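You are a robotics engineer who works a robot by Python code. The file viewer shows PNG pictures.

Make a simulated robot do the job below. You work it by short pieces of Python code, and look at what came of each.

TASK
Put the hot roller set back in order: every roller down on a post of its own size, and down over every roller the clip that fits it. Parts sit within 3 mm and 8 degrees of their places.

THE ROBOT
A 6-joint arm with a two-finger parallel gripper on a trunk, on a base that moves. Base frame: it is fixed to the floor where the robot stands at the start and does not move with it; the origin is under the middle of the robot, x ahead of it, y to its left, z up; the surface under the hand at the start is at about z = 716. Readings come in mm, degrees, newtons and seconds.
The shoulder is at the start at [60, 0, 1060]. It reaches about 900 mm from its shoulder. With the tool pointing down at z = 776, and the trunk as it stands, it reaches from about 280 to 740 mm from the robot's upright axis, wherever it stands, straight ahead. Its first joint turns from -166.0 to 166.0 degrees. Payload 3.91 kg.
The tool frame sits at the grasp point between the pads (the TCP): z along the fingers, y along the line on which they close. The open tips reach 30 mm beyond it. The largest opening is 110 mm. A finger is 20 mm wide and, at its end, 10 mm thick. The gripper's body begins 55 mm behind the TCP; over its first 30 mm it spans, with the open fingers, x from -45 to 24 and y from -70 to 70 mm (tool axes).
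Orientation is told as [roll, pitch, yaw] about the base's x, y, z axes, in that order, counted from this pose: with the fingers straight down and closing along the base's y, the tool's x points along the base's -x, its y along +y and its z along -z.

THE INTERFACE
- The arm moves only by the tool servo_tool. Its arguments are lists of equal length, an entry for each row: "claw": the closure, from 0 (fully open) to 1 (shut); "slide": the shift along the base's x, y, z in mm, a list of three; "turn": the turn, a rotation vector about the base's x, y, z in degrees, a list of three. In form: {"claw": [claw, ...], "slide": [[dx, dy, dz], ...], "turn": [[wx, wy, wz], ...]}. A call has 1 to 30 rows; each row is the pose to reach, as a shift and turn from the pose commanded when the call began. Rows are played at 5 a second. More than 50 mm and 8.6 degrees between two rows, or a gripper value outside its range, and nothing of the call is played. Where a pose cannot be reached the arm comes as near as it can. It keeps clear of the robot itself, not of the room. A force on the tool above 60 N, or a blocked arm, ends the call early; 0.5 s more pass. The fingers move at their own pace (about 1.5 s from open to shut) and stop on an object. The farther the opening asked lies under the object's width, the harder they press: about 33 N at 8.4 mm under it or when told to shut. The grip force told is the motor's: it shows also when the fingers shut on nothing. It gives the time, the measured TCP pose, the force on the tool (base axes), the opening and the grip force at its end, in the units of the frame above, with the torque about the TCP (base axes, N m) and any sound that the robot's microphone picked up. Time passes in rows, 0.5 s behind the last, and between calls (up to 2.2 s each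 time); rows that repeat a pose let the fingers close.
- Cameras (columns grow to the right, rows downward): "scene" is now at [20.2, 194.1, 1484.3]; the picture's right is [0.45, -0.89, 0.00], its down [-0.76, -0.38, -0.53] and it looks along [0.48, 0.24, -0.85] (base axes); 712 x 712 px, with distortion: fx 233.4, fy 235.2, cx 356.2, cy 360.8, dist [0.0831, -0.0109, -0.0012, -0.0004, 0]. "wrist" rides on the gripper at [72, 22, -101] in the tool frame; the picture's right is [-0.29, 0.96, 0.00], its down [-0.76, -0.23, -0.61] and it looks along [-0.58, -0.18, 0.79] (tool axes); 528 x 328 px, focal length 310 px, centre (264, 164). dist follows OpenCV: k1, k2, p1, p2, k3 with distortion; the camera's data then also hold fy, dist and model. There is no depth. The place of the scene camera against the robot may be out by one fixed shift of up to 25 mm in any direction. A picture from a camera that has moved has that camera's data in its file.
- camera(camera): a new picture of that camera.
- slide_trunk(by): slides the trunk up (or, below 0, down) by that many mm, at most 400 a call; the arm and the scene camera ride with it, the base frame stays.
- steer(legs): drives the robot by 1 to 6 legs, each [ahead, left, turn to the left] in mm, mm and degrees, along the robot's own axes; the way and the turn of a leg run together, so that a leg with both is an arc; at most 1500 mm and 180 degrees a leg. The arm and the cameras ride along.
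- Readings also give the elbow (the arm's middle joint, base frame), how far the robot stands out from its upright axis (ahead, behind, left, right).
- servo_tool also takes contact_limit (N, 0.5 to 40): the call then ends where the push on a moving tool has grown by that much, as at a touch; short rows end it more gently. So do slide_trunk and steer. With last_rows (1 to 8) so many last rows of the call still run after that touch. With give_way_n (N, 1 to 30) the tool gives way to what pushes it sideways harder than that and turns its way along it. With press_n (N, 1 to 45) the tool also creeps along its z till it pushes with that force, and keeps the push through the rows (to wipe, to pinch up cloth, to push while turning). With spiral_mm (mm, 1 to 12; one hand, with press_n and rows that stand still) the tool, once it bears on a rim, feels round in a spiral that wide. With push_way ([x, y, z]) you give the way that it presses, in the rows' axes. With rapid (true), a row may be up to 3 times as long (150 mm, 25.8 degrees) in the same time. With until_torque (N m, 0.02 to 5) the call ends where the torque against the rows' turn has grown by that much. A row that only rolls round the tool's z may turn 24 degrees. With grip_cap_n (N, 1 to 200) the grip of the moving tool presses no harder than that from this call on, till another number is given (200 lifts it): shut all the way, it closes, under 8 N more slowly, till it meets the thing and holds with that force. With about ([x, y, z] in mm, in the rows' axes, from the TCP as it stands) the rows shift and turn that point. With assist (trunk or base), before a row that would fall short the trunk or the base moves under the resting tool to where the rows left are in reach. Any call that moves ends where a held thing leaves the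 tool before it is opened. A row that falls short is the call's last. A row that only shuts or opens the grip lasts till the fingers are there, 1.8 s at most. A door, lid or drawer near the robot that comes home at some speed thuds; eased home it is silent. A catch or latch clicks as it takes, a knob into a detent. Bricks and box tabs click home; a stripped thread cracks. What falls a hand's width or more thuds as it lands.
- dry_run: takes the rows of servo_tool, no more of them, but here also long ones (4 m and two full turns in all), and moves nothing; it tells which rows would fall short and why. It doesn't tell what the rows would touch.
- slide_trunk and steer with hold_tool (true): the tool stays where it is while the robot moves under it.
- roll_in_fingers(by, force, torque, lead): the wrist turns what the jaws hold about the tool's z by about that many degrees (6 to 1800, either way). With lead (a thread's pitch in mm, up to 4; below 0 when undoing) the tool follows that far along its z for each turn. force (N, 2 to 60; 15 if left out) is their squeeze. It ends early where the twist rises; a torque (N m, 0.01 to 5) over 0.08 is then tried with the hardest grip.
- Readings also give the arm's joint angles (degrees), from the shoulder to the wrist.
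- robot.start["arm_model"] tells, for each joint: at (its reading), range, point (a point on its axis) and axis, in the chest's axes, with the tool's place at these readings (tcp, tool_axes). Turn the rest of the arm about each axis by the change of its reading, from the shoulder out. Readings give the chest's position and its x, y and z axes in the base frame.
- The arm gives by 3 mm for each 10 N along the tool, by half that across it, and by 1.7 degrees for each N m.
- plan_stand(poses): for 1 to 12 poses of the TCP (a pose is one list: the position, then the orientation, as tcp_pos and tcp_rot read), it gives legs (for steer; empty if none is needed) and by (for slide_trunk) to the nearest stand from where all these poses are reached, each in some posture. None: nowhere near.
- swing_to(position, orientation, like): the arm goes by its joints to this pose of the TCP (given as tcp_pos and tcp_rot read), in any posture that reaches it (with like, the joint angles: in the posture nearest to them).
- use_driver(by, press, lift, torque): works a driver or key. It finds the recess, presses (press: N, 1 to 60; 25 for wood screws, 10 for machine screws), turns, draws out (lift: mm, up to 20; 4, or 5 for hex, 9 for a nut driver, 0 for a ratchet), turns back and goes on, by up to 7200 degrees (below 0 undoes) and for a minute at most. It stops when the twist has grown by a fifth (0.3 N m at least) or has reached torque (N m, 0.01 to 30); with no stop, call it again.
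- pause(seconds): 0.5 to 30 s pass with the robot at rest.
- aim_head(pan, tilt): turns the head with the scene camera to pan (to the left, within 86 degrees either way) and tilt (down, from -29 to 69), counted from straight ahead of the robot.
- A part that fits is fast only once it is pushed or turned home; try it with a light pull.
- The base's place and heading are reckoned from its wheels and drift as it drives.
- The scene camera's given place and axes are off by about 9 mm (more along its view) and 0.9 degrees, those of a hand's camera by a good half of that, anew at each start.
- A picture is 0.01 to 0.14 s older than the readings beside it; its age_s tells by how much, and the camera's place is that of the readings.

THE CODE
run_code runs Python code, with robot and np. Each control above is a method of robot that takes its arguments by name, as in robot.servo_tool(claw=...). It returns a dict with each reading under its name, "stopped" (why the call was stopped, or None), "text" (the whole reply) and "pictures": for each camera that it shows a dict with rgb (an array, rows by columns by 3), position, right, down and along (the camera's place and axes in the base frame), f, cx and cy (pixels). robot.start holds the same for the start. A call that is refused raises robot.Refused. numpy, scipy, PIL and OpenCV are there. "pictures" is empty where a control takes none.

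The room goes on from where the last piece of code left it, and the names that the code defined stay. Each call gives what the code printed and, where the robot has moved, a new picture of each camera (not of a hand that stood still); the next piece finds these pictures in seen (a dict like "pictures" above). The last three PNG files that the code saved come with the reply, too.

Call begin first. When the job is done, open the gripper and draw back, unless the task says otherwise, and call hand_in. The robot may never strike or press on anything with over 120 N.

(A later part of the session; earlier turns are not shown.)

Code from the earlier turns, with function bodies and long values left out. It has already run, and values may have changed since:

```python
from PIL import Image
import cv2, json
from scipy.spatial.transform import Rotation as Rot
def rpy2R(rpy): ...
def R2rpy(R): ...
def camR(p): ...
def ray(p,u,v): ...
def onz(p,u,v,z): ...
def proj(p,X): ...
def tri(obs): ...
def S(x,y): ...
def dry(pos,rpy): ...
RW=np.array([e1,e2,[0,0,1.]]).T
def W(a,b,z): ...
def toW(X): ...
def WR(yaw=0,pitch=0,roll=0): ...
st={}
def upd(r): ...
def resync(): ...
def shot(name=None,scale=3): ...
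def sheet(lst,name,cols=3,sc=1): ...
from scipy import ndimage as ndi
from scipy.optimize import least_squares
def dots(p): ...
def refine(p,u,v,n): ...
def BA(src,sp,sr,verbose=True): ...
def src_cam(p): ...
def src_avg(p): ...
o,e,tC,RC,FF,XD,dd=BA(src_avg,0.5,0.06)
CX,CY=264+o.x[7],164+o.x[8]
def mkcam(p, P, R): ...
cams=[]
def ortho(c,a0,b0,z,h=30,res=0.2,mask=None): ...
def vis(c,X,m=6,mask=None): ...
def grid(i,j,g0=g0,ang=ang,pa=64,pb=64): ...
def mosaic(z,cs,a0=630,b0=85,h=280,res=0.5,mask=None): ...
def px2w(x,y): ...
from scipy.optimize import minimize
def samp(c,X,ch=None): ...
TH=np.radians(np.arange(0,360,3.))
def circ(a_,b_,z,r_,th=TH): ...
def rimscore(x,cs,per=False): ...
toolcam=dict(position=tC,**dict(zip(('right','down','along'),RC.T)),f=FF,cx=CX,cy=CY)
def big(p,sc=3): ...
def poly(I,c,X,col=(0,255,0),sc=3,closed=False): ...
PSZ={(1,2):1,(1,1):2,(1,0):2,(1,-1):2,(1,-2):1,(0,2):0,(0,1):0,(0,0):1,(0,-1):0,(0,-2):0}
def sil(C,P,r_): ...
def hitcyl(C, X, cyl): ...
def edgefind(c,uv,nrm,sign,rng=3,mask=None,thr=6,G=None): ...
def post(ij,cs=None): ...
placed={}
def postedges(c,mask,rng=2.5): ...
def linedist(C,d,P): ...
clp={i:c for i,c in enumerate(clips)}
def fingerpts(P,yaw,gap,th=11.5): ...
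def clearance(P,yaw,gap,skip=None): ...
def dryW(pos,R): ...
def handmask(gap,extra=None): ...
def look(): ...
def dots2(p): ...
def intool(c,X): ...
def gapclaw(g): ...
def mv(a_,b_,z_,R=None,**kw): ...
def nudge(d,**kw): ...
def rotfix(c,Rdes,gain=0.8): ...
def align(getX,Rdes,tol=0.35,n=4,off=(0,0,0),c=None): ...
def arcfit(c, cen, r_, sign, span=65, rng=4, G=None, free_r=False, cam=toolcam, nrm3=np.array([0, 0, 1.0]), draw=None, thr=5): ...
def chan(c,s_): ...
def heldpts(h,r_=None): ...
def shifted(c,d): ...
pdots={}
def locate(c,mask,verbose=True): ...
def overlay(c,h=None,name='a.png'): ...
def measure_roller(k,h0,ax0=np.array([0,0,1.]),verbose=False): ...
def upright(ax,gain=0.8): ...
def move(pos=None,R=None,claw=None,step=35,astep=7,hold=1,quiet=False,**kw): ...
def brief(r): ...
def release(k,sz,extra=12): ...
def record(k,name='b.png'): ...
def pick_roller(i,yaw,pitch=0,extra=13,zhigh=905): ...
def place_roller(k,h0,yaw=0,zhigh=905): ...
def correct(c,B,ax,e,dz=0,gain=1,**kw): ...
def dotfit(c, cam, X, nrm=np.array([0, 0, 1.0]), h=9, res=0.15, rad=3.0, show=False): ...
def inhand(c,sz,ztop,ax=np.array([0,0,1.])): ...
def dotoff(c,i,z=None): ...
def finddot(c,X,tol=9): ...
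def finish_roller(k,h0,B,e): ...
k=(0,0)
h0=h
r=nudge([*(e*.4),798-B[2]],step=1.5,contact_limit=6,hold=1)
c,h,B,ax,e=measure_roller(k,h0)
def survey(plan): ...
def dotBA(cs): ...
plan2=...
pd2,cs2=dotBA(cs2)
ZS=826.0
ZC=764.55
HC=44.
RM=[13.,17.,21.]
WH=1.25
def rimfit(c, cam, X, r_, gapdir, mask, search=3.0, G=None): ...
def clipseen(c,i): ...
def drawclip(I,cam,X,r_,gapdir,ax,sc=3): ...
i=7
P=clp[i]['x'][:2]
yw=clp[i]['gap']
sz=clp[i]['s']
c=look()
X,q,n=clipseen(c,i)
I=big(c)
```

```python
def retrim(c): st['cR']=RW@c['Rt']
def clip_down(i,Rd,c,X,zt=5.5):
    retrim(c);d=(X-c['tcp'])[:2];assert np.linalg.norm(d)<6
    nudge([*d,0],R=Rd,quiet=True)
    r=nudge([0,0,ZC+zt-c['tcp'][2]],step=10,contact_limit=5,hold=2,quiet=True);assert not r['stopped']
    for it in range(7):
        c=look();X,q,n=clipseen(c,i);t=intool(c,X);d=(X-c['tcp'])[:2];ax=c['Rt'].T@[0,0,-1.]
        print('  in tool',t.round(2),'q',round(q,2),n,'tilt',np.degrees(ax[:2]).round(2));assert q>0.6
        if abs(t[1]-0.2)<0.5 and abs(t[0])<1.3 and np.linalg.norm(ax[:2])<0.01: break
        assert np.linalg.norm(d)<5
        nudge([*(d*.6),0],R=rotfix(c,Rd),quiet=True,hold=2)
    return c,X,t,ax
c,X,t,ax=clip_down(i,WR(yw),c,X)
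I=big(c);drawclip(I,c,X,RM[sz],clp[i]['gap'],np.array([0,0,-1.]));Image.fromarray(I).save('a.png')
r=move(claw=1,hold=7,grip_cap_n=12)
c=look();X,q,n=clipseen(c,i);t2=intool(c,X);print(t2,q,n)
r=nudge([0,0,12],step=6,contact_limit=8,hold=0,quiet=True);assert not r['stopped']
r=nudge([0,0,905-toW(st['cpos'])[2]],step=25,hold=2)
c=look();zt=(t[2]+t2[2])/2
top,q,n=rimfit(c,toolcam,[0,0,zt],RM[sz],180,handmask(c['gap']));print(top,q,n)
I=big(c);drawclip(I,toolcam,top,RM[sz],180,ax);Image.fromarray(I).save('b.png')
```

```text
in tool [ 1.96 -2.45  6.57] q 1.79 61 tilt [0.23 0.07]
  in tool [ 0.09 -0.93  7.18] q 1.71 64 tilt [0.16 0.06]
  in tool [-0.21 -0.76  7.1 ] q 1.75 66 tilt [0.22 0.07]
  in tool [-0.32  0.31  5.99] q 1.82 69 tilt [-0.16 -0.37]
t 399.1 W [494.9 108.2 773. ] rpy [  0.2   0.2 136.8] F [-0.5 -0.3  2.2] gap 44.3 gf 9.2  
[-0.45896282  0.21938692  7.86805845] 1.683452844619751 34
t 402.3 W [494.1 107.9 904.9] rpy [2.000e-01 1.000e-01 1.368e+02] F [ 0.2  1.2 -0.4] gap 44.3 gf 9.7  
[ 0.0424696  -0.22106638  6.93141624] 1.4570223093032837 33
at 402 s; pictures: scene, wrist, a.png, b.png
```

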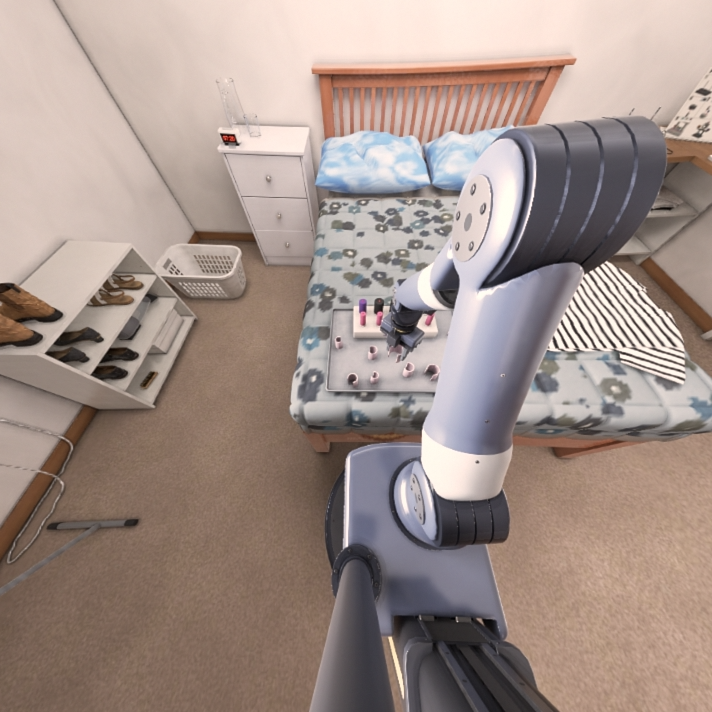

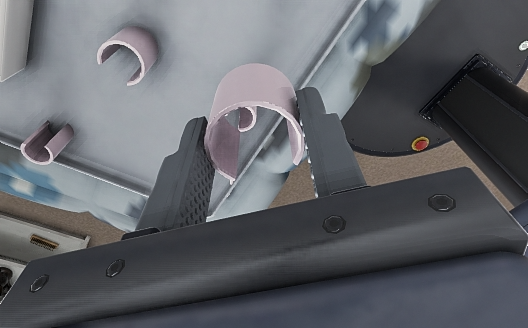

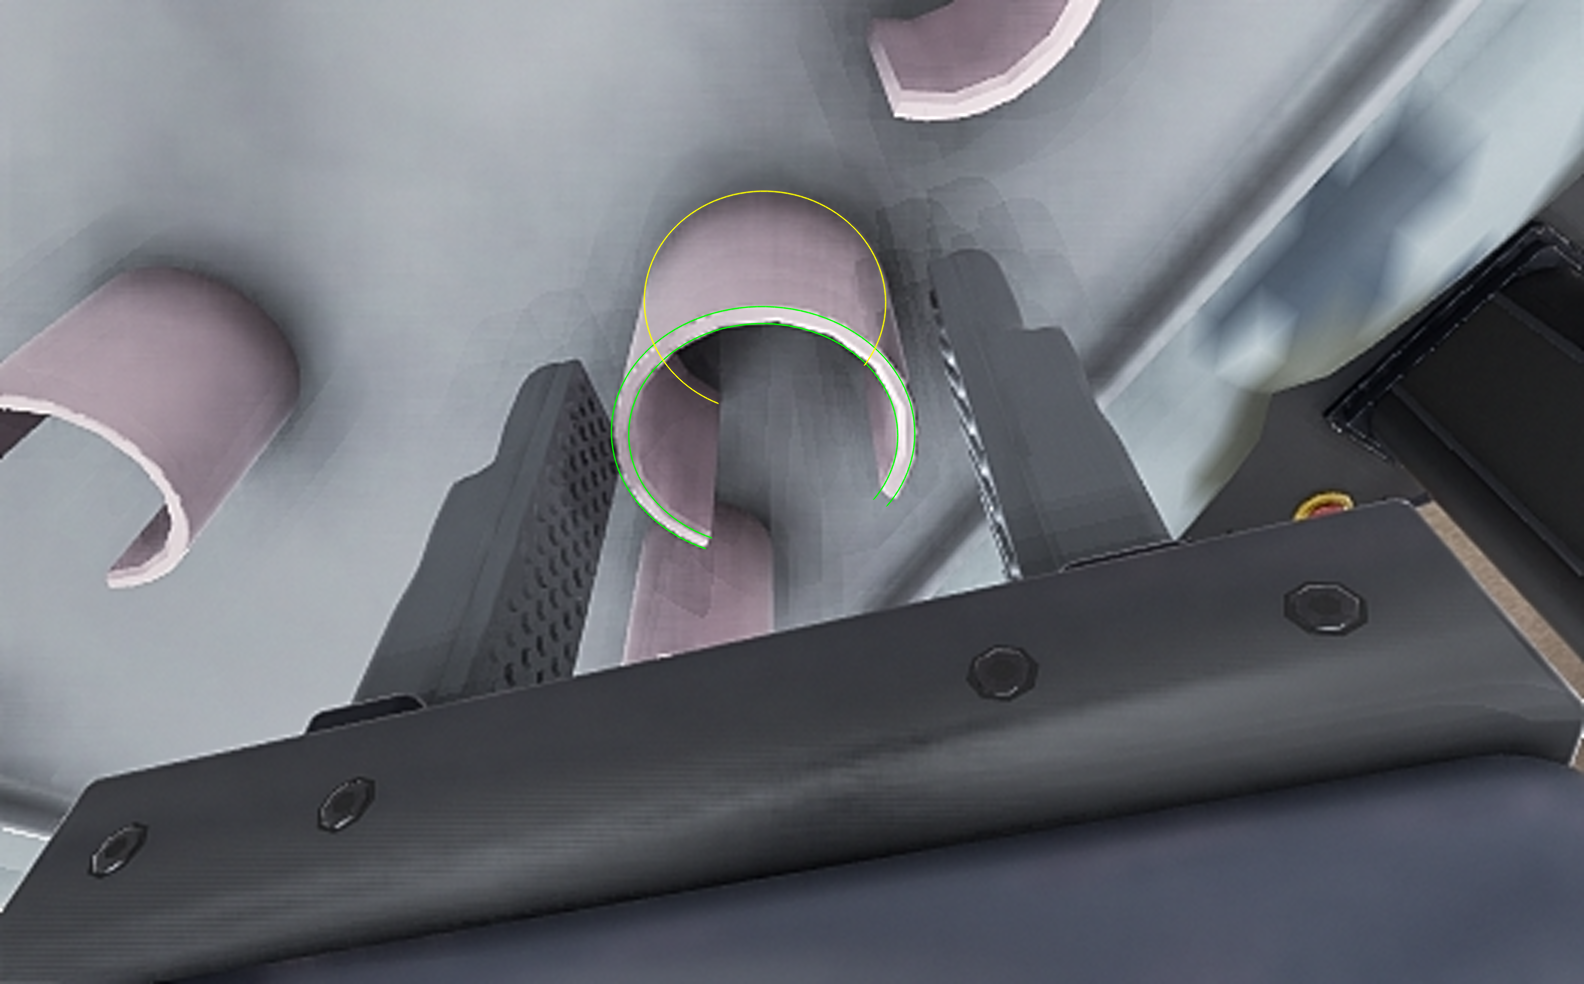

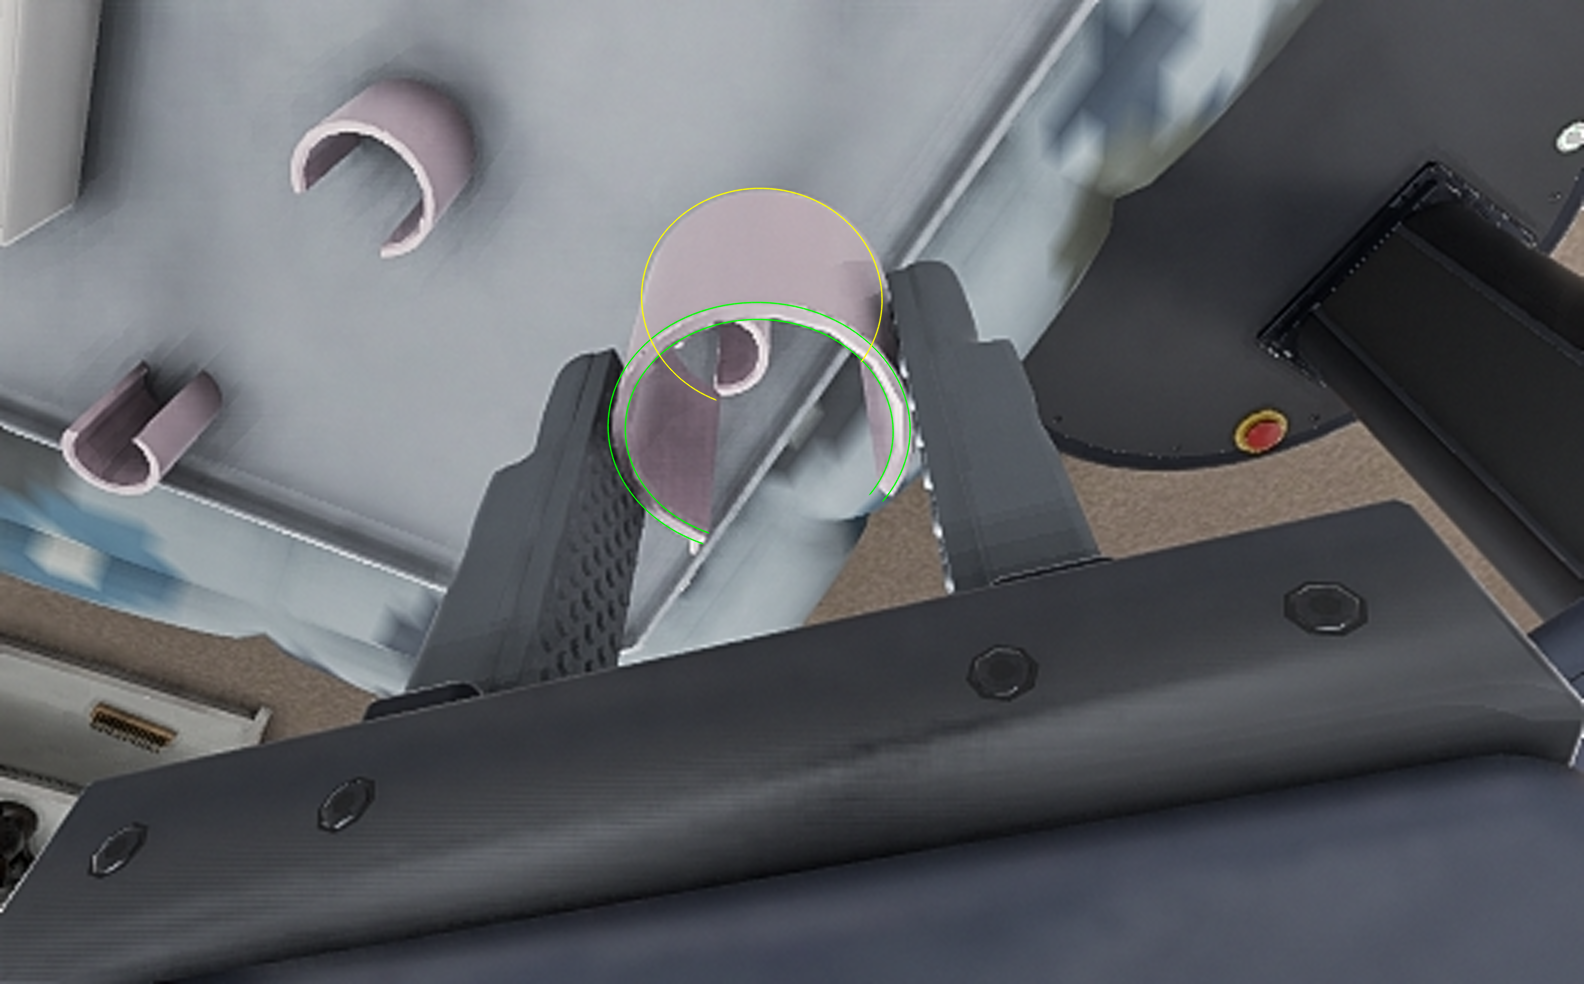

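```python
def plusmask(gap):
    m=np.zeros((328,528),np.uint8);cv2.fillPoly(m,[np.array([(0,310),(28,252),(470,160),(528,165),(528,328),(0,328)])],1);g=gap/2
    X=np.array([[x,y,z] for x in(-10,10) for y in(g+3,g+15) for z in(-45,30)])
    cv2.fillConvexPoly(m,cv2.convexHull(proj(toolcam,X).round().astype(np.int32)),1);return m
def clip_inhand(c,h0):
    top,q,n=rimfit(c,toolcam,h0['top'],RM[h0['sz']],180+h0.get('gd',0),plusmask(c['gap']),search=1.5)
    h=dict(h0);h.update(raw=top.copy(),q=q,n=n)
    if q>0.5: h['top']=np.array([top[0],0.25+0.3*(top[1]-0.25),top[2]])
    h['bot']=h['top']+h['ax']*HC;return h
def locate_dots(c,mask):
    ob=[]
    for k_,X in pdots.items():
        if vis(c,X,5,mask):
            Y,q=dotfit(c,c,X,h=8.5)
            if q>0.05 and np.linalg.norm(Y-X)<3.2: ob.append((X,proj(c,Y)[0]))
    def f(x):
        c2=shifted(c,x[:3]);Rr=Rot.from_rotvec(x[3:],degrees=True).as_matrix()
        for a in('right','down','along'): c2[a]=Rr@c[a]
        c2['Rt']=Rr@c['Rt'];c2['tcp']=c2['position']-c2['Rt']@tC;return c2
    o=least_squares(lambda x:np.concatenate([x[:3]/.55,x[3:]/.06]+[(proj(f(x),X)[0]-uv)/.35 for X,uv in ob]),np.zeros(6),loss='soft_l1')
    c2=f(o.x);c2['nd']=len(ob);c2['d']=o.x[:3];return c2
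def measure_clip(k,h0):
    c=look();h=clip_inhand(c,h0)
    c=locate_dots(c,handmask(c['gap'],np.vstack([circ(*h['top'],RM[h['sz']]+2,TH[::5]),circ(*h['bot'],RM[h['sz']]+2,TH[::5])])))
    B=c['tcp']+c['Rt']@h['bot'];ax=c['Rt']@h['ax']
    Pm=B+ax*min(0,(ZS-B[2])/ax[2])*0.5
    e=pdots[k][:2]-Pm[:2]
    print('  bottom z',B[2].round(1),'err',e.round(2),'tilt',np.degrees(ax[:2]).round(2),'rim',h['raw'][:2].round(2),'q',round(h['q'],2),'dots',c['nd'],c['d'].round(1))
    return c,h,B,ax,e
def overlay_clip(c,h,name='a.png',sc=3):
    I=big(c,sc)
    for k_,X in pdots.items():
        if (X-c['position'])@c['along']>25: poly(I,c,circ(*X,3.),(0,255,255),sc,closed=True)
    if h is not None: drawclip(I,toolcam,h['top'],RM[h['sz']],180+h.get('gd',0),h['ax'],sc)
    Image.fromarray(I).save(name)
def clip_over(k,h0,yaw,zhigh=905):
    assert PSZ[k]==h0['sz'] and placed[k]==1
    Rd=WR(yaw);Rt=RW.T@Rd;G=np.r_[pdots[k][:2],ZS+6]-Rt@h0['bot']
    assert 'every' in dryW(G,Rd) and 'every' in dryW([*G[:2],zhigh],Rd) and 'every' in dryW(G-[0,0,68],Rd)
    mv(*G[:2],zhigh,Rd,quiet=True)
    mv(*G,step=12,hold=2,quiet=True)
    for it in range(12):
        c,h,B,ax,e=measure_clip(k,h0)
        if np.linalg.norm(e)<0.5 and B[2]<ZS+4.5 and np.linalg.norm(ax[:2])<0.012: break
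        assert np.linalg.norm(e)<7
        correct(c,B,ax,e,ZS+3-B[2])
    overlay_clip(c,h)
    return c,h,B,ax,e
hc=dict(top=np.array([0,0.25,7.3]),ax=ax,sz=2);hc=clip_inhand(c,hc);print(hc);del clp[7]
k=(1,0)
c,h,B,ax,e=clip_over(k,hc,45)
```

```text
{'top': array([-0.06957679,  0.23244102,  7.3       ]), 'ax': array([-0.00277084, -0.0064433 ,  0.9999754 ]), 'sz': 2, 'raw': array([-0.06957679,  0.19147005,  7.3       ]), 'q': np.float64(1.3050580024719238), 'n': 86, 'bot': array([-1.91493860e-01, -5.10642887e-02,  5.12989177e+01])}
  bottom z 831.5 err [-1.49  1.03] tilt [ 0.61 -0.09] rim [-0.06  0.42] q 1.17 dots 3 [-0.1  0.3 -0.3]
  bottom z 829.7 err [-0.17  0.38] tilt [ 0.04 -0.12] rim [-0.08  0.43] q 1.23 dots 3 [ 0.2 -0.3 -0.7]
at 408 s; pictures: scene, wrist, a.png
```

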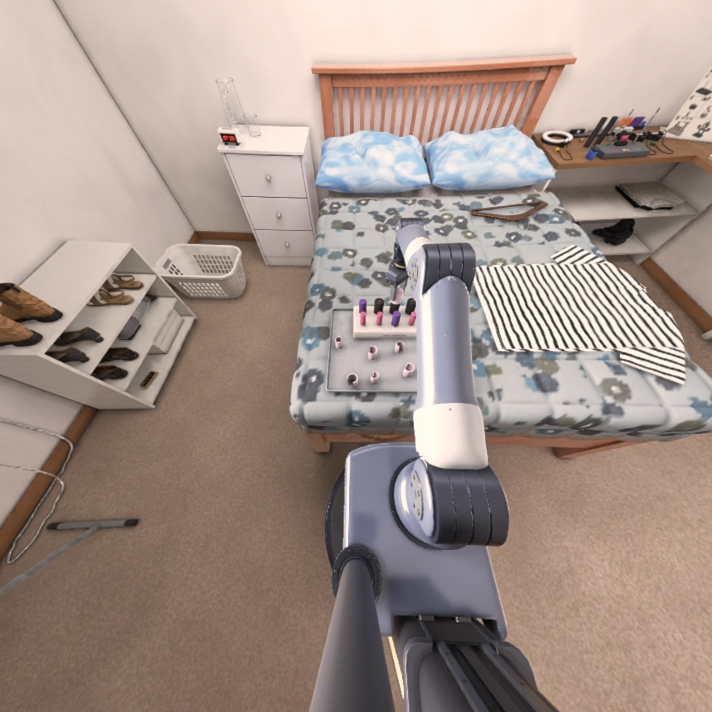

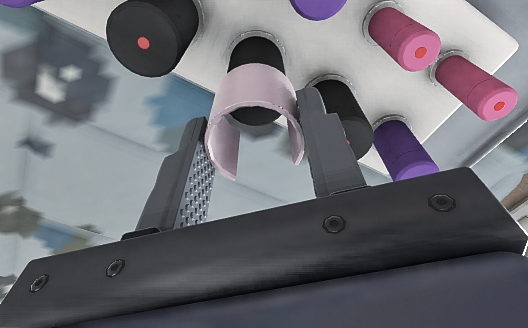

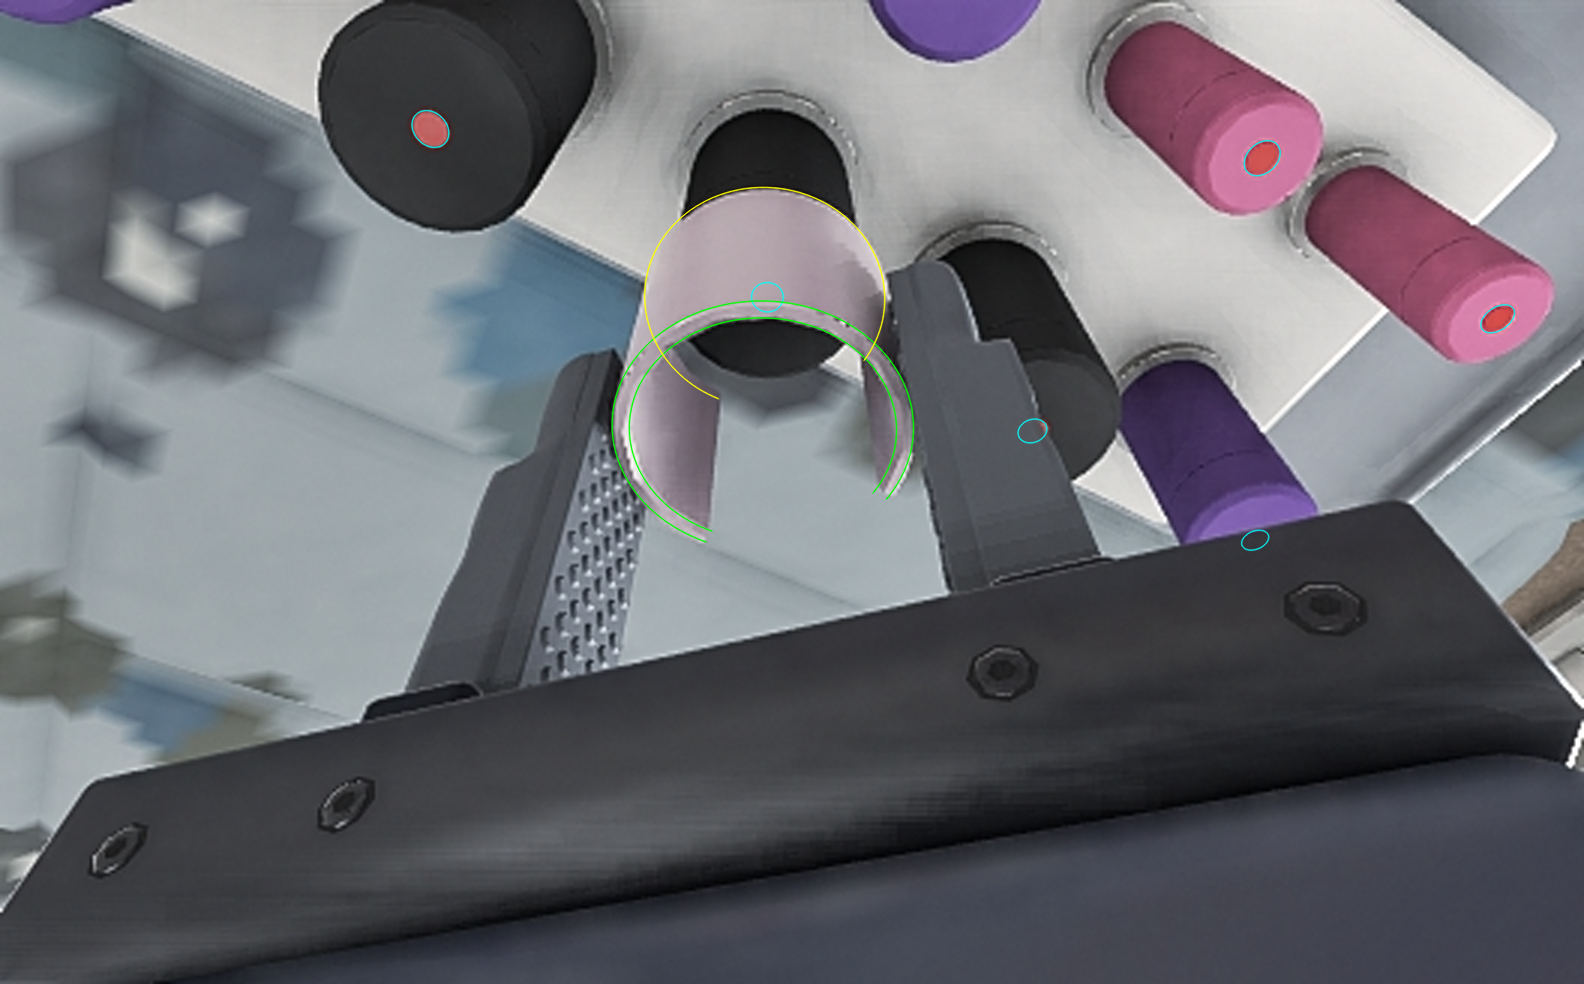

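```python
r=nudge([0,0,ZS-12-B[2]],step=2,contact_limit=5,hold=1)
c,h,B,ax,e=measure_clip(k,hc);overlay_clip(c,h)
```

```text
t 409.9 W [767.3  79.9 865.7] rpy [ 0.1  0.4 45.2] F [-0.2 -2.2 -0.3] gap 44.3 gf 10.4  
  bottom z 814.6 err [-0.12 -0.32] tilt [ 0.02 -0.25] rim [-0.08  0.42] q 1.46 dots 3 [ 0.4 -0.4  0.3]
at 410 s; pictures: scene, wrist, a.png
```

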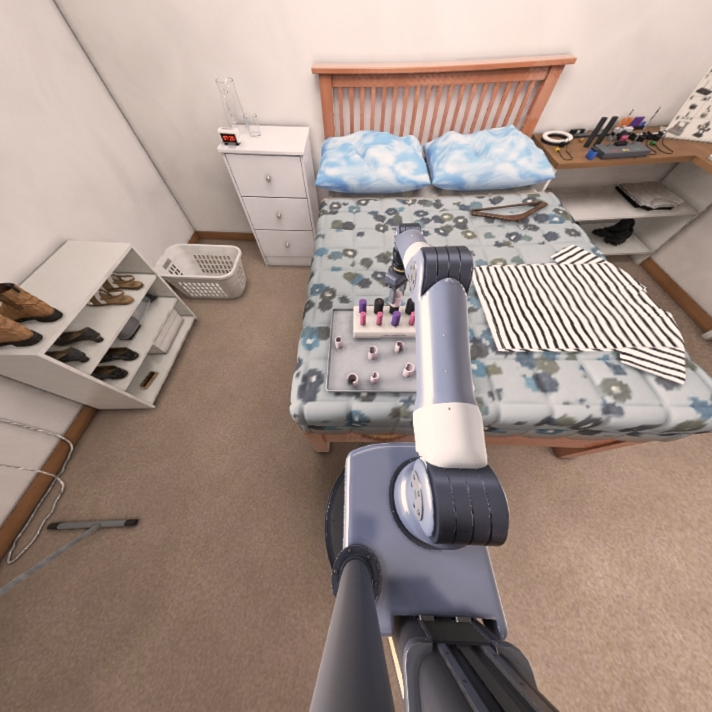

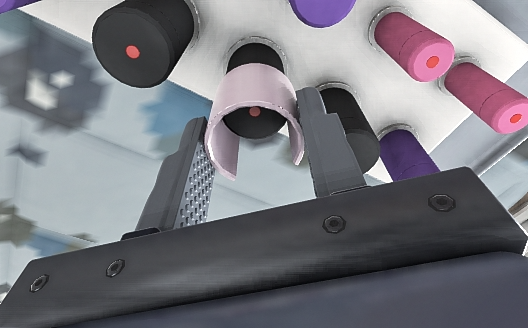

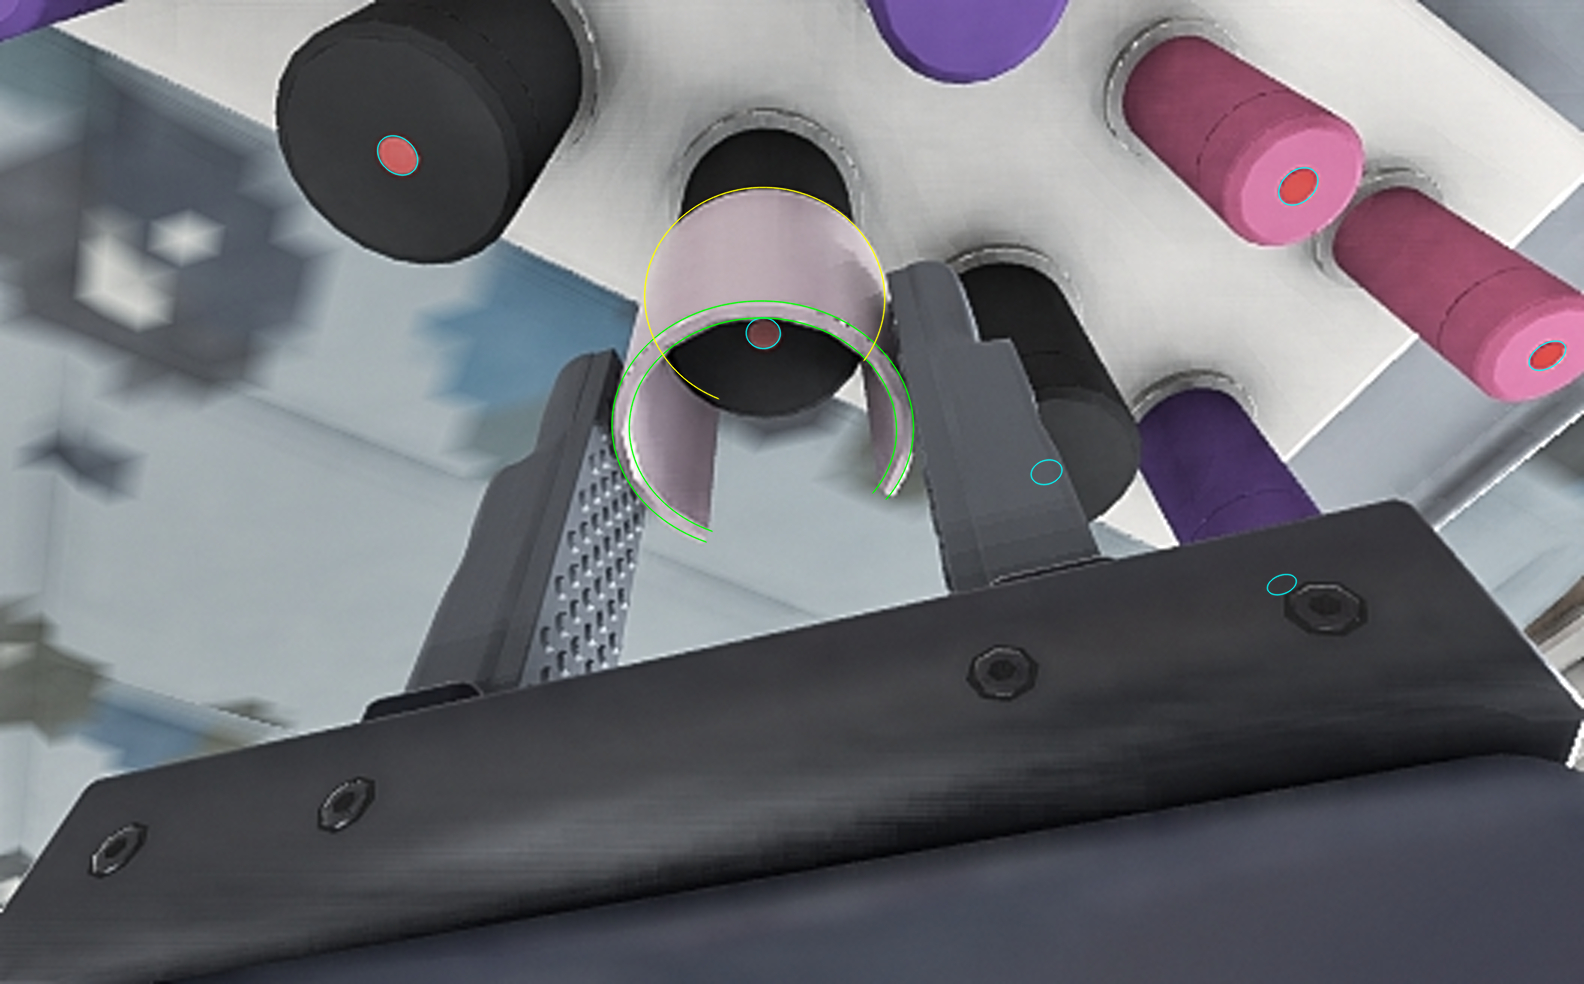

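```python
def lat(r): 
    F=toW(r['force'])[:2];return F*0.12 if np.linalg.norm(F)>1.3 else F*0
r=nudge([*(e*.4+lat(r)),795-B[2]],step=4,contact_limit=6,hold=1)
c,h,B,ax,e=measure_clip(k,hc)
if not r['stopped']:
    r=nudge([*(e*.4+lat(r)),774-B[2]],step=4,contact_limit=6,hold=1)
    c,h,B,ax,e=measure_clip(k,hc)
if not r['stopped']:
    r=nudge([*lat(r),765.5-B[2]],step=1.2,contact_limit=4,hold=2)
    c,h,B,ax,e=measure_clip(k,hc)
overlay_clip(c,h)
```

```text
t 411.3 W [767.6  77.8 846.2] rpy [ 0.3  0.3 45.2] F [ 0.1 -0.3  0.2] gap 44.3 gf 9.7  
  bottom z 794.5 err [0.14 0.22] tilt [-0.03 -0.12] rim [-0.11  0.4 ] q 1.49 dots 2 [ 0.5  0.  -0.3]
t 412.9 W [767.6  77.3 825.5] rpy [ 0.3  0.3 45.2] F [-0.3 -0.3 -0.4] gap 44.3 gf 10.0  
  bottom z 773.9 err [0.25 0.81] tilt [-0.04 -0.16] rim [0.19 0.35] q 0.8 dots 3 [0.6 0.1 0.2]
t 414.9 W [768.2  78.2 819.2] rpy [ 0.2  0.3 45.2] F [1.2 0.7 2.3] gap 44.3 gf 9.8  
  bottom z 767.1 err [-0.04  0.33] tilt [ 0.07 -0.12] rim [ 0.2 -0.1] q 0.79 dots 3 [ 0.   0.3 -0.7]
at 415 s; pictures: scene, wrist, a.png
```

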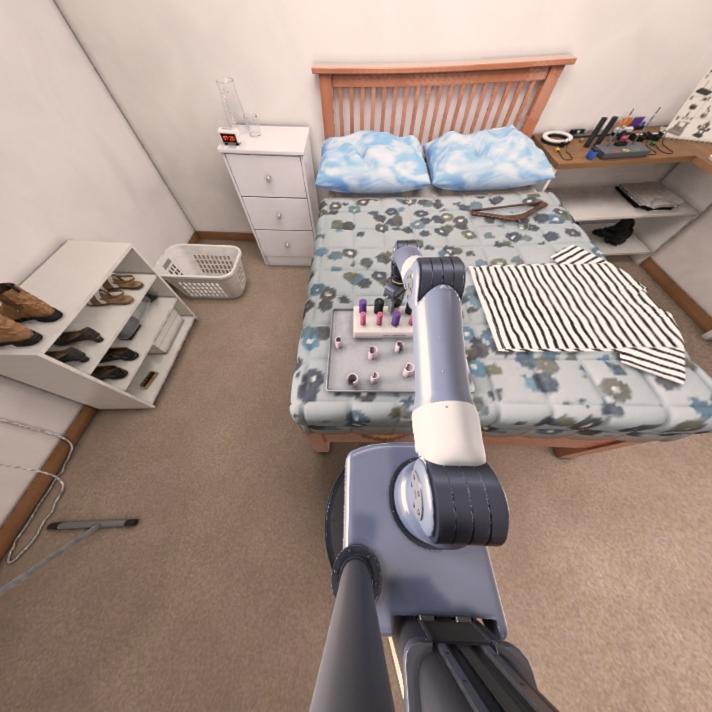

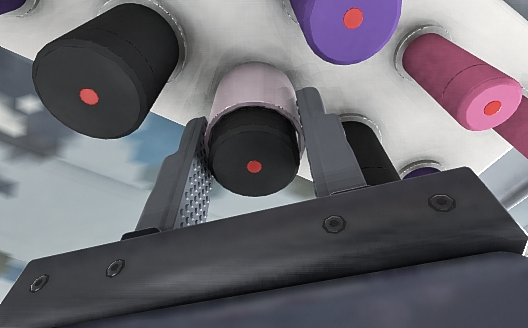

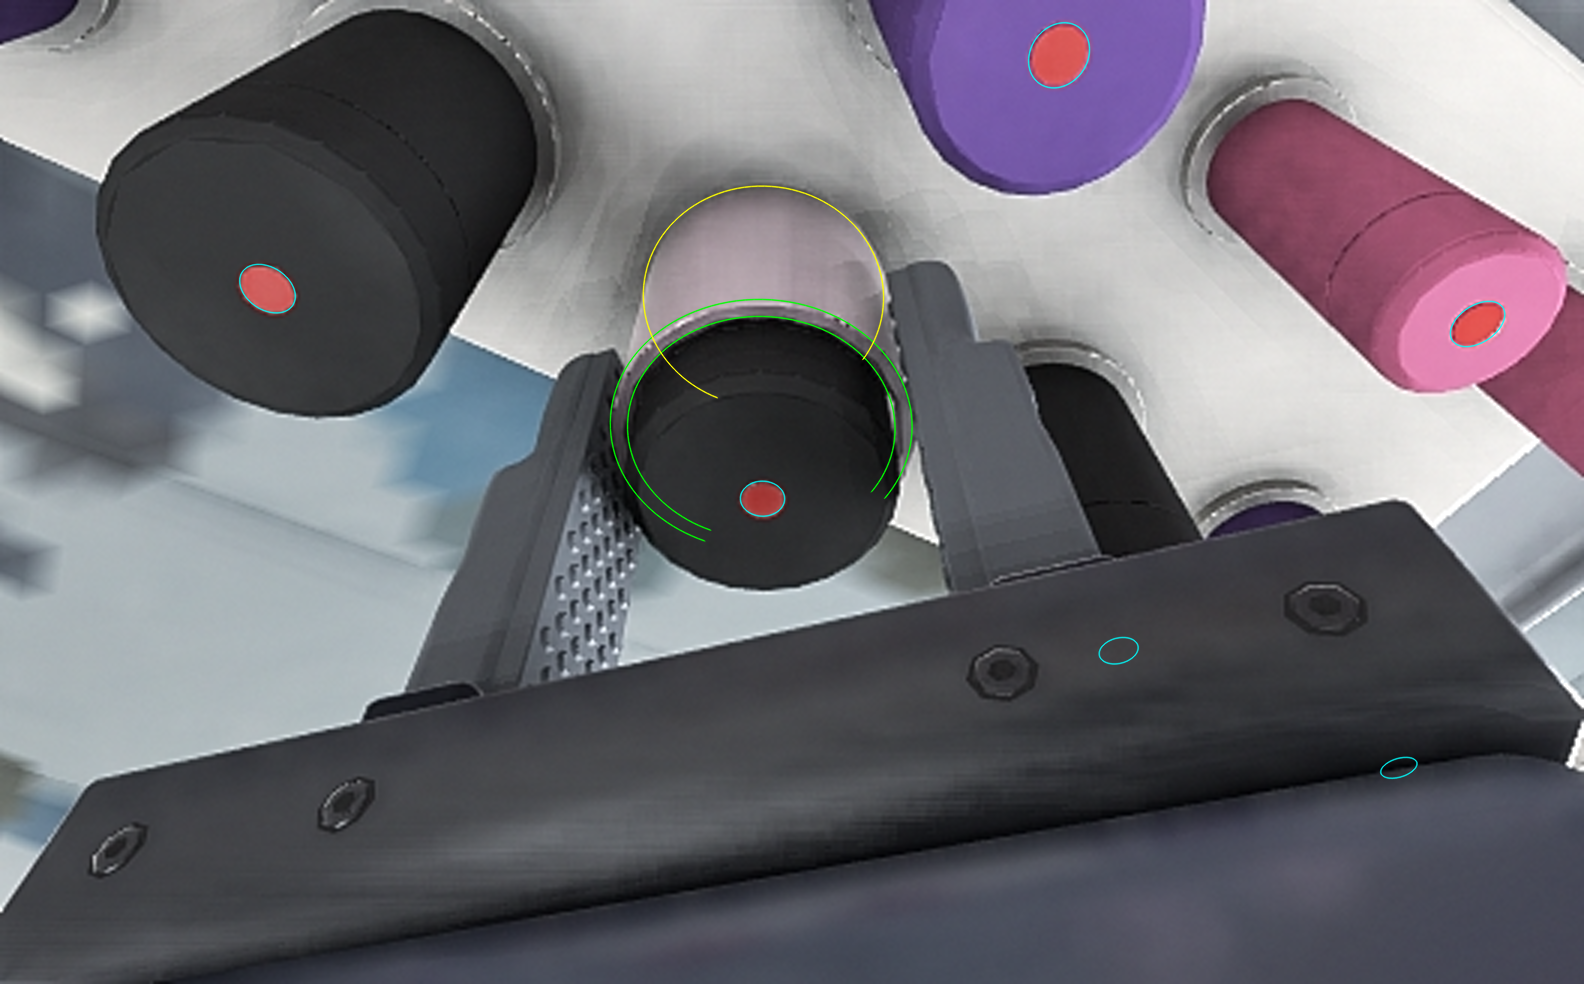

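```python
r=nudge([0,0,-2],step=0.7,contact_limit=4,hold=2)
c,h,B,ax,e=measure_clip(k,hc)
def release_clip(k,sz):
    move(claw=gapclaw(2*(RM[sz]+WH)+10),hold=4,quiet=True)
    r=nudge([0,0,45],step=12,quiet=True,hold=0,contact_limit=6);assert not r['stopped']
    r=nudge([0,0,905-toW(st['cpos'])[2]],hold=2)
    placed[k]=2
cgap={}
def check_clip(k,gapdir,name='b.png'):
    cgap[k]=gapdir;sz=PSZ[k]
    c=look();c=locate_dots(c,handmask(c['gap']))
    Y,q=dotfit(c,c,pdots[k])
    if q>0.05 and np.linalg.norm(Y-pdots[k])<2: print('  roller dot moved',(Y-pdots[k]).round(2));pdots[k]=pdots[k]+0.8*(Y-pdots[k])
    I=big(c,2);drawclip(I,c,np.r_[pdots[k][:2],811.7],RM[sz],gapdir,np.array([0,0,-1.]),2);Image.fromarray(np.vstack([big(c,2)[:400],I[:400]])).save(name)
    return c
release_clip(k,2);c=check_clip(k,45)
for z in (809,810,811,812,813,814): print(z,arcfit(c,[*pdots[k][:2],z],RM[2]-WH,1,cam=c,span=60,rng=2.5)[0]-pdots[k])
```

```text
t 416.5 W [768.1  78.3 819.2] rpy [ 0.2  0.4 45.2] F [-0.1 -0.7  0. ] gap 44.3 gf 10.1 STOP stopped in row 5: the force on the tool changed by as much a 
  bottom z 767.1 err [0.13 0.18] tilt [ 0.01 -0.17] rim [ 0.18 -0.18] q 0.78 dots 3 [ 0.   0.3 -0.7]
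t 421.0 W [769.7  76.7 906.4] rpy [ 0.2  0.4 45.2] F [0.5 1.  0.9] gap 54.3 gf 0.1  
  roller dot moved [0.08 0.13 0.  ]
809 [ -0.21668802   0.12881696 -16.89298969]
810 [-4.56198074e-01  1.46864403e-02 -1.58929897e+01]
811 [ -0.69625877  -0.0982457  -14.89298969]
812 [ -0.93685147  -0.2095117  -13.89298969]
813 [ -1.17506528  -0.3210438  -12.89298969]
814 [ -1.40955255  -0.43435447 -11.89298969]
at 421 s; pictures: scene, wrist, b.png
```

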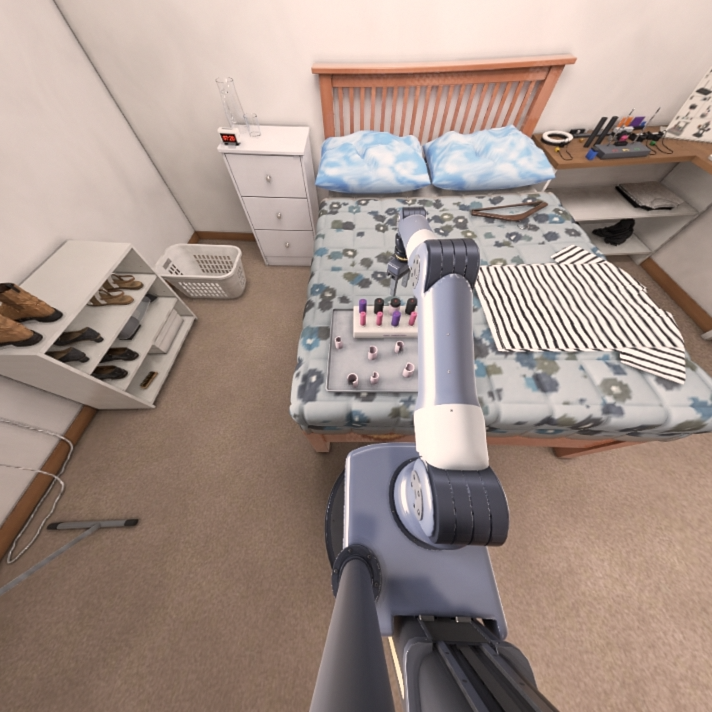

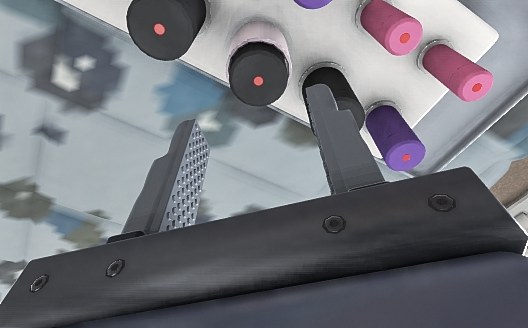

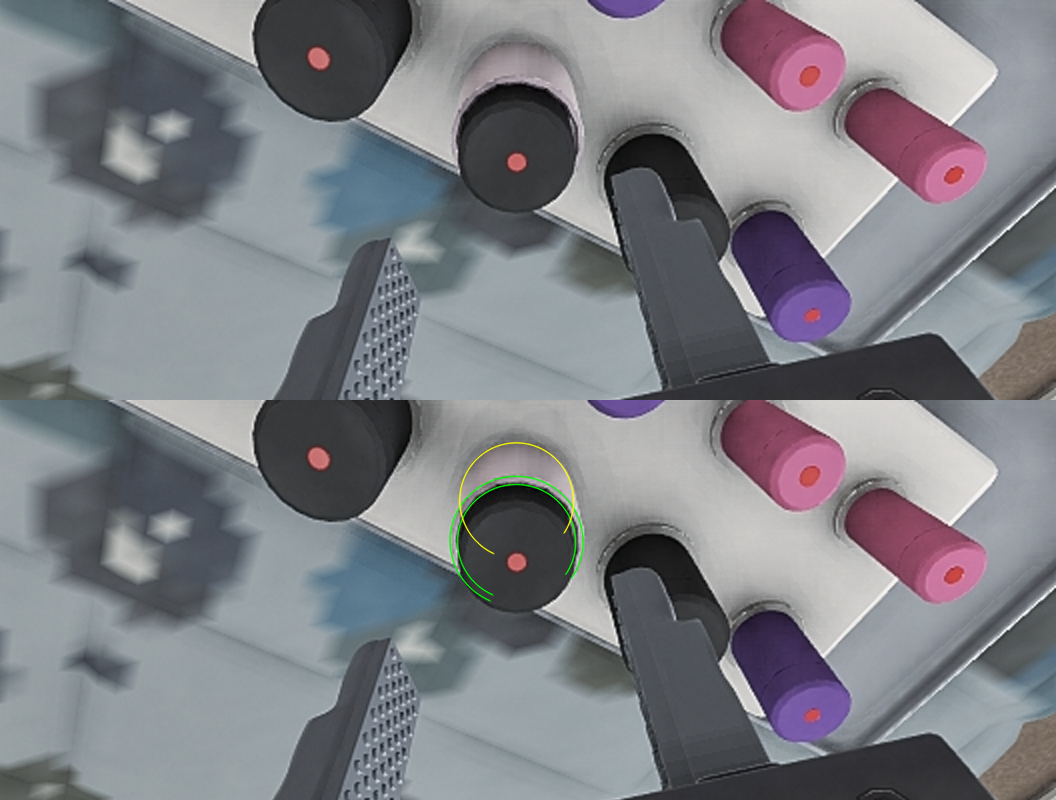

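```python
def curyaw(): return R2rpy(RW.T@st['cR'])[2]
def travel(P,z,yaw,claw=None):
    y0=curyaw();p0=toW(st['cpos']);n=int(np.ceil(abs(yaw-y0)/100+1e-6))
    for j in range(1,n+1):
        f=j/n;q=p0+(np.r_[P,z]-p0)*f
        r=mv(*q,WR(y0+(yaw-y0)*f),claw=claw,quiet=True,hold=0 if j<n else 1);assert not r['stopped']
def pick_clip(i,dyaw=0,extra=13):
    P=clp[i]['x'][:2];yw=clp[i]['gap']+dyaw;sz=clp[i]['s'];g=2*(RM[sz]+WH)+extra;Rd=WR(yw)
    cl_=clearance(P,yw,g,('c',i));print('clip',i,'yaw',round(yw),'clearance',round(cl_,1));assert cl_>7
    travel(P,905,yw,gapclaw(g))
    assert 'every' in dryW([*P,768],Rd)
    mv(*P,850,hold=0,quiet=True);r=mv(*P,805,step=15,hold=2,quiet=True,contact_limit=8);assert not r['stopped']
    c=look();X,q,n=clipseen(c,i);print('  above: seen-model',(X[:2]-P).round(2),round(q,2));assert q>0.8
    c,X,t,ax=clip_down(i,Rd,c,X,zt=6)
    r=move(claw=1,hold=7,grip_cap_n=12);assert abs(r['finger_gap']-2*(RM[sz]+WH))<1.5
    c=look();X,q,n=clipseen(c,i);t2=intool(c,X);ax=(ax+c['Rt'].T@[0,0,-1.])/2
    r=nudge([0,0,12],step=6,contact_limit=8,hold=0,quiet=True);assert not r['stopped']
    r=nudge([0,0,905-toW(st['cpos'])[2]],step=25,hold=2)
    ax=np.array([ax[0],ax[1]*0.3,ax[2]]);ax/=np.linalg.norm(ax)
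    c=look();h=clip_inhand(c,dict(top=np.array([t[0],0.25,.4*t[2]+.6*t2[2]]),ax=ax,sz=sz,gd=-dyaw*-1))
    print('  held',{k_:np.round(v,3) for k_,v in h.items()});assert h['q']>0.5
    del clp[i];return h
def clip_home(k,h0,yaw,state=None):
    if state is None:
        travel(pdots[k][:2],905,yaw)
        state=clip_over(k,h0,yaw)
    c,h,B,ax,e=state
    assert np.linalg.norm(e)<0.9
    r=nudge([0,0,ZS-12-B[2]],step=2,contact_limit=5,hold=1);assert not r['stopped']
    clip_rest(k,h0,yaw,r)
def clip_rest(k,h0,yaw,r):
    c,h,B,ax,e=measure_clip(k,h0);assert abs(h['top'][0]-h0['top'][0])<1.2 and np.linalg.norm(e)<1.5
    r=nudge([*(e*.4+lat(r)),795-B[2]],step=4,contact_limit=6,hold=1);assert not r['stopped']
    c,h,B,ax,e=measure_clip(k,h0)
    r=nudge([*(e*.4+lat(r)),773-B[2]],step=4,contact_limit=6,hold=1);assert not r['stopped']
    c,h,B,ax,e=measure_clip(k,h0)
    r=nudge([*lat(r),764.3-B[2]],step=1.2,contact_limit=4,hold=2)
    c,h,B,ax,e=measure_clip(k,h0);assert B[2]<769
    release_clip(k,h0['sz']);check_clip(k,yaw-h0.get('gd',0))
hc=pick_clip(8)
clip_home((1,-1),hc,45)
```

```text
clip 8 yaw 128 clearance 34.0
  above: seen-model [ 0.4  -0.08] 1.79
  in tool [-0.77 -3.05  6.3 ] q 1.77 61 tilt [-0.12  0.01]
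  in tool [-0.96 -0.94  5.52] q 1.74 65 tilt [-0.11  0.03]
  in tool [-0.6   0.1   4.94] q 1.74 67 tilt [-0.13  0.02]
t 434.4 W [500.2 -40.5 768.9] rpy [1.000e-01 0.000e+00 1.273e+02] F [ 0.8 -0.2  0.7] gap 44.6 gf 10.0  
t 436.7 W [499.  -39.1 905.2] rpy [1.000e-01 0.000e+00 1.273e+02] F [ 0.9 -0.5  0.2] gap 44.6 gf 9.3  
  held {'top': array([0.257, 0.195, 4.74 ]), 'ax': array([-0.002, -0.   ,  1.   ]), 'sz': np.int64(2), 'gd': np.int64(0), 'raw': array([0.257, 0.068, 4.74 ]), 'q': np.float64(1.343), 'n': np.int64(86), 'bot': array([ 0.177,  0.18 , 48.74 ])}
  bottom z 833.6 err [0.26 2.45] tilt [-0.14 -0.05] rim [0.52 0.38] q 1.08 dots 3 [ 0.2 -0.1 -0. ]
  bottom z 831.7 err [-0.75  1.  ] tilt [-0.2  -0.04] rim [0.51 0.38] q 1.05 dots 3 [-0.3  0.8 -1. ]
  bottom z 828.7 err [-0.66  0.61] tilt [-0.22 -0.05] rim [0.44 0.36] q 1.1 dots 3 [ 0.5 -0.   0.3]
  bottom z 829.3 err [ 0.2 -1.2] tilt [-0.13 -0.05] rim [0.51 0.39] q 1.08 dots 3 [0.5 1.  0.3]
  bottom z 829.0 err [ 0.16 -1.16] tilt [-0.14 -0.05] rim [0.43 0.36] q 1.08 dots 3 [0.6 1.  0.3]
  bottom z 828.0 err [0.39 0.59] tilt [-0.18 -0.01] rim [0.52 0.38] q 1.14 dots 3 [0.6 0.6 0.4]
  bottom z 829.4 err [ 0.38 -0.7 ] tilt [-0.12 -0.03] rim [0.44 0.36] q 1.06 dots 3 [-0.   0.5 -0.2]
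  bottom z 829.1 err [-0.49 -0.99] tilt [-0.19 -0.05] rim [0.43 0.36] q 1.07 dots 3 [ 0.1 -0.1  0.1]
  bottom z 828.2 err [-0.35 -0.18] tilt [-0.17 -0.08] rim [0.43 0.36] q 1.07 dots 3 [0.4 0.2 0.4]
t 449.6 W [768.3  12.5 862.5] rpy [ 0.1  0.2 44.9] F [0.8 0.2 0.1] gap 44.6 gf 9.7  
  bottom z 814.0 err [-0.08  0.7 ] tilt [-0.18  0.05] rim [0.41 0.35] q 1.38 dots 2 [-0.1  0.8 -0.1]
t 451.0 W [769.7  14.4 843.6] rpy [-0.   0.3 44.9] F [-0.  -0.8  0. ] gap 44.6 gf 10.0  
  bottom z 795.1 err [-1.03 -0.08] tilt [-0.15 -0.08] rim [0.43 0.34] q 1.34 dots 2 [-0.1  0.3  0.3]
t 452.6 W [768.3  15.2 821. ] rpy [ 0.   0.2 44.9] F [-0.3 -0.1  0.5] gap 44.6 gf 9.5  
  bottom z 772.3 err [-0.86 -0.05] tilt [-0.13 -0.04] rim [ 0.69 -0.15] q 0.77 dots 3 [ 0.5 -0.5 -0.1]
t 454.7 W [768.9  14.5 816.6] rpy [ 0.   0.2 44.9] F [ 0.1 -0.4  0.3] gap 44.6 gf 9.7 STOP stopped in row 8: the force on the tool changed by as much a 
  bottom z 767.2 err [-0.54 -0.42] tilt [-0.12 -0.01] rim [ 0.67 -0.23] q 0.75 dots 3 [0.1 0.4 0. ]
t 459.1 W [769.1  15.3 904.5] rpy [-0.   0.3 44.9] F [ 0.6 -0.3  0.6] gap 54.3 gf 0.1  
  roller dot moved [0.51 0.45 0.  ]
at 459 s; pictures: scene, wrist, a.png, b.png
```

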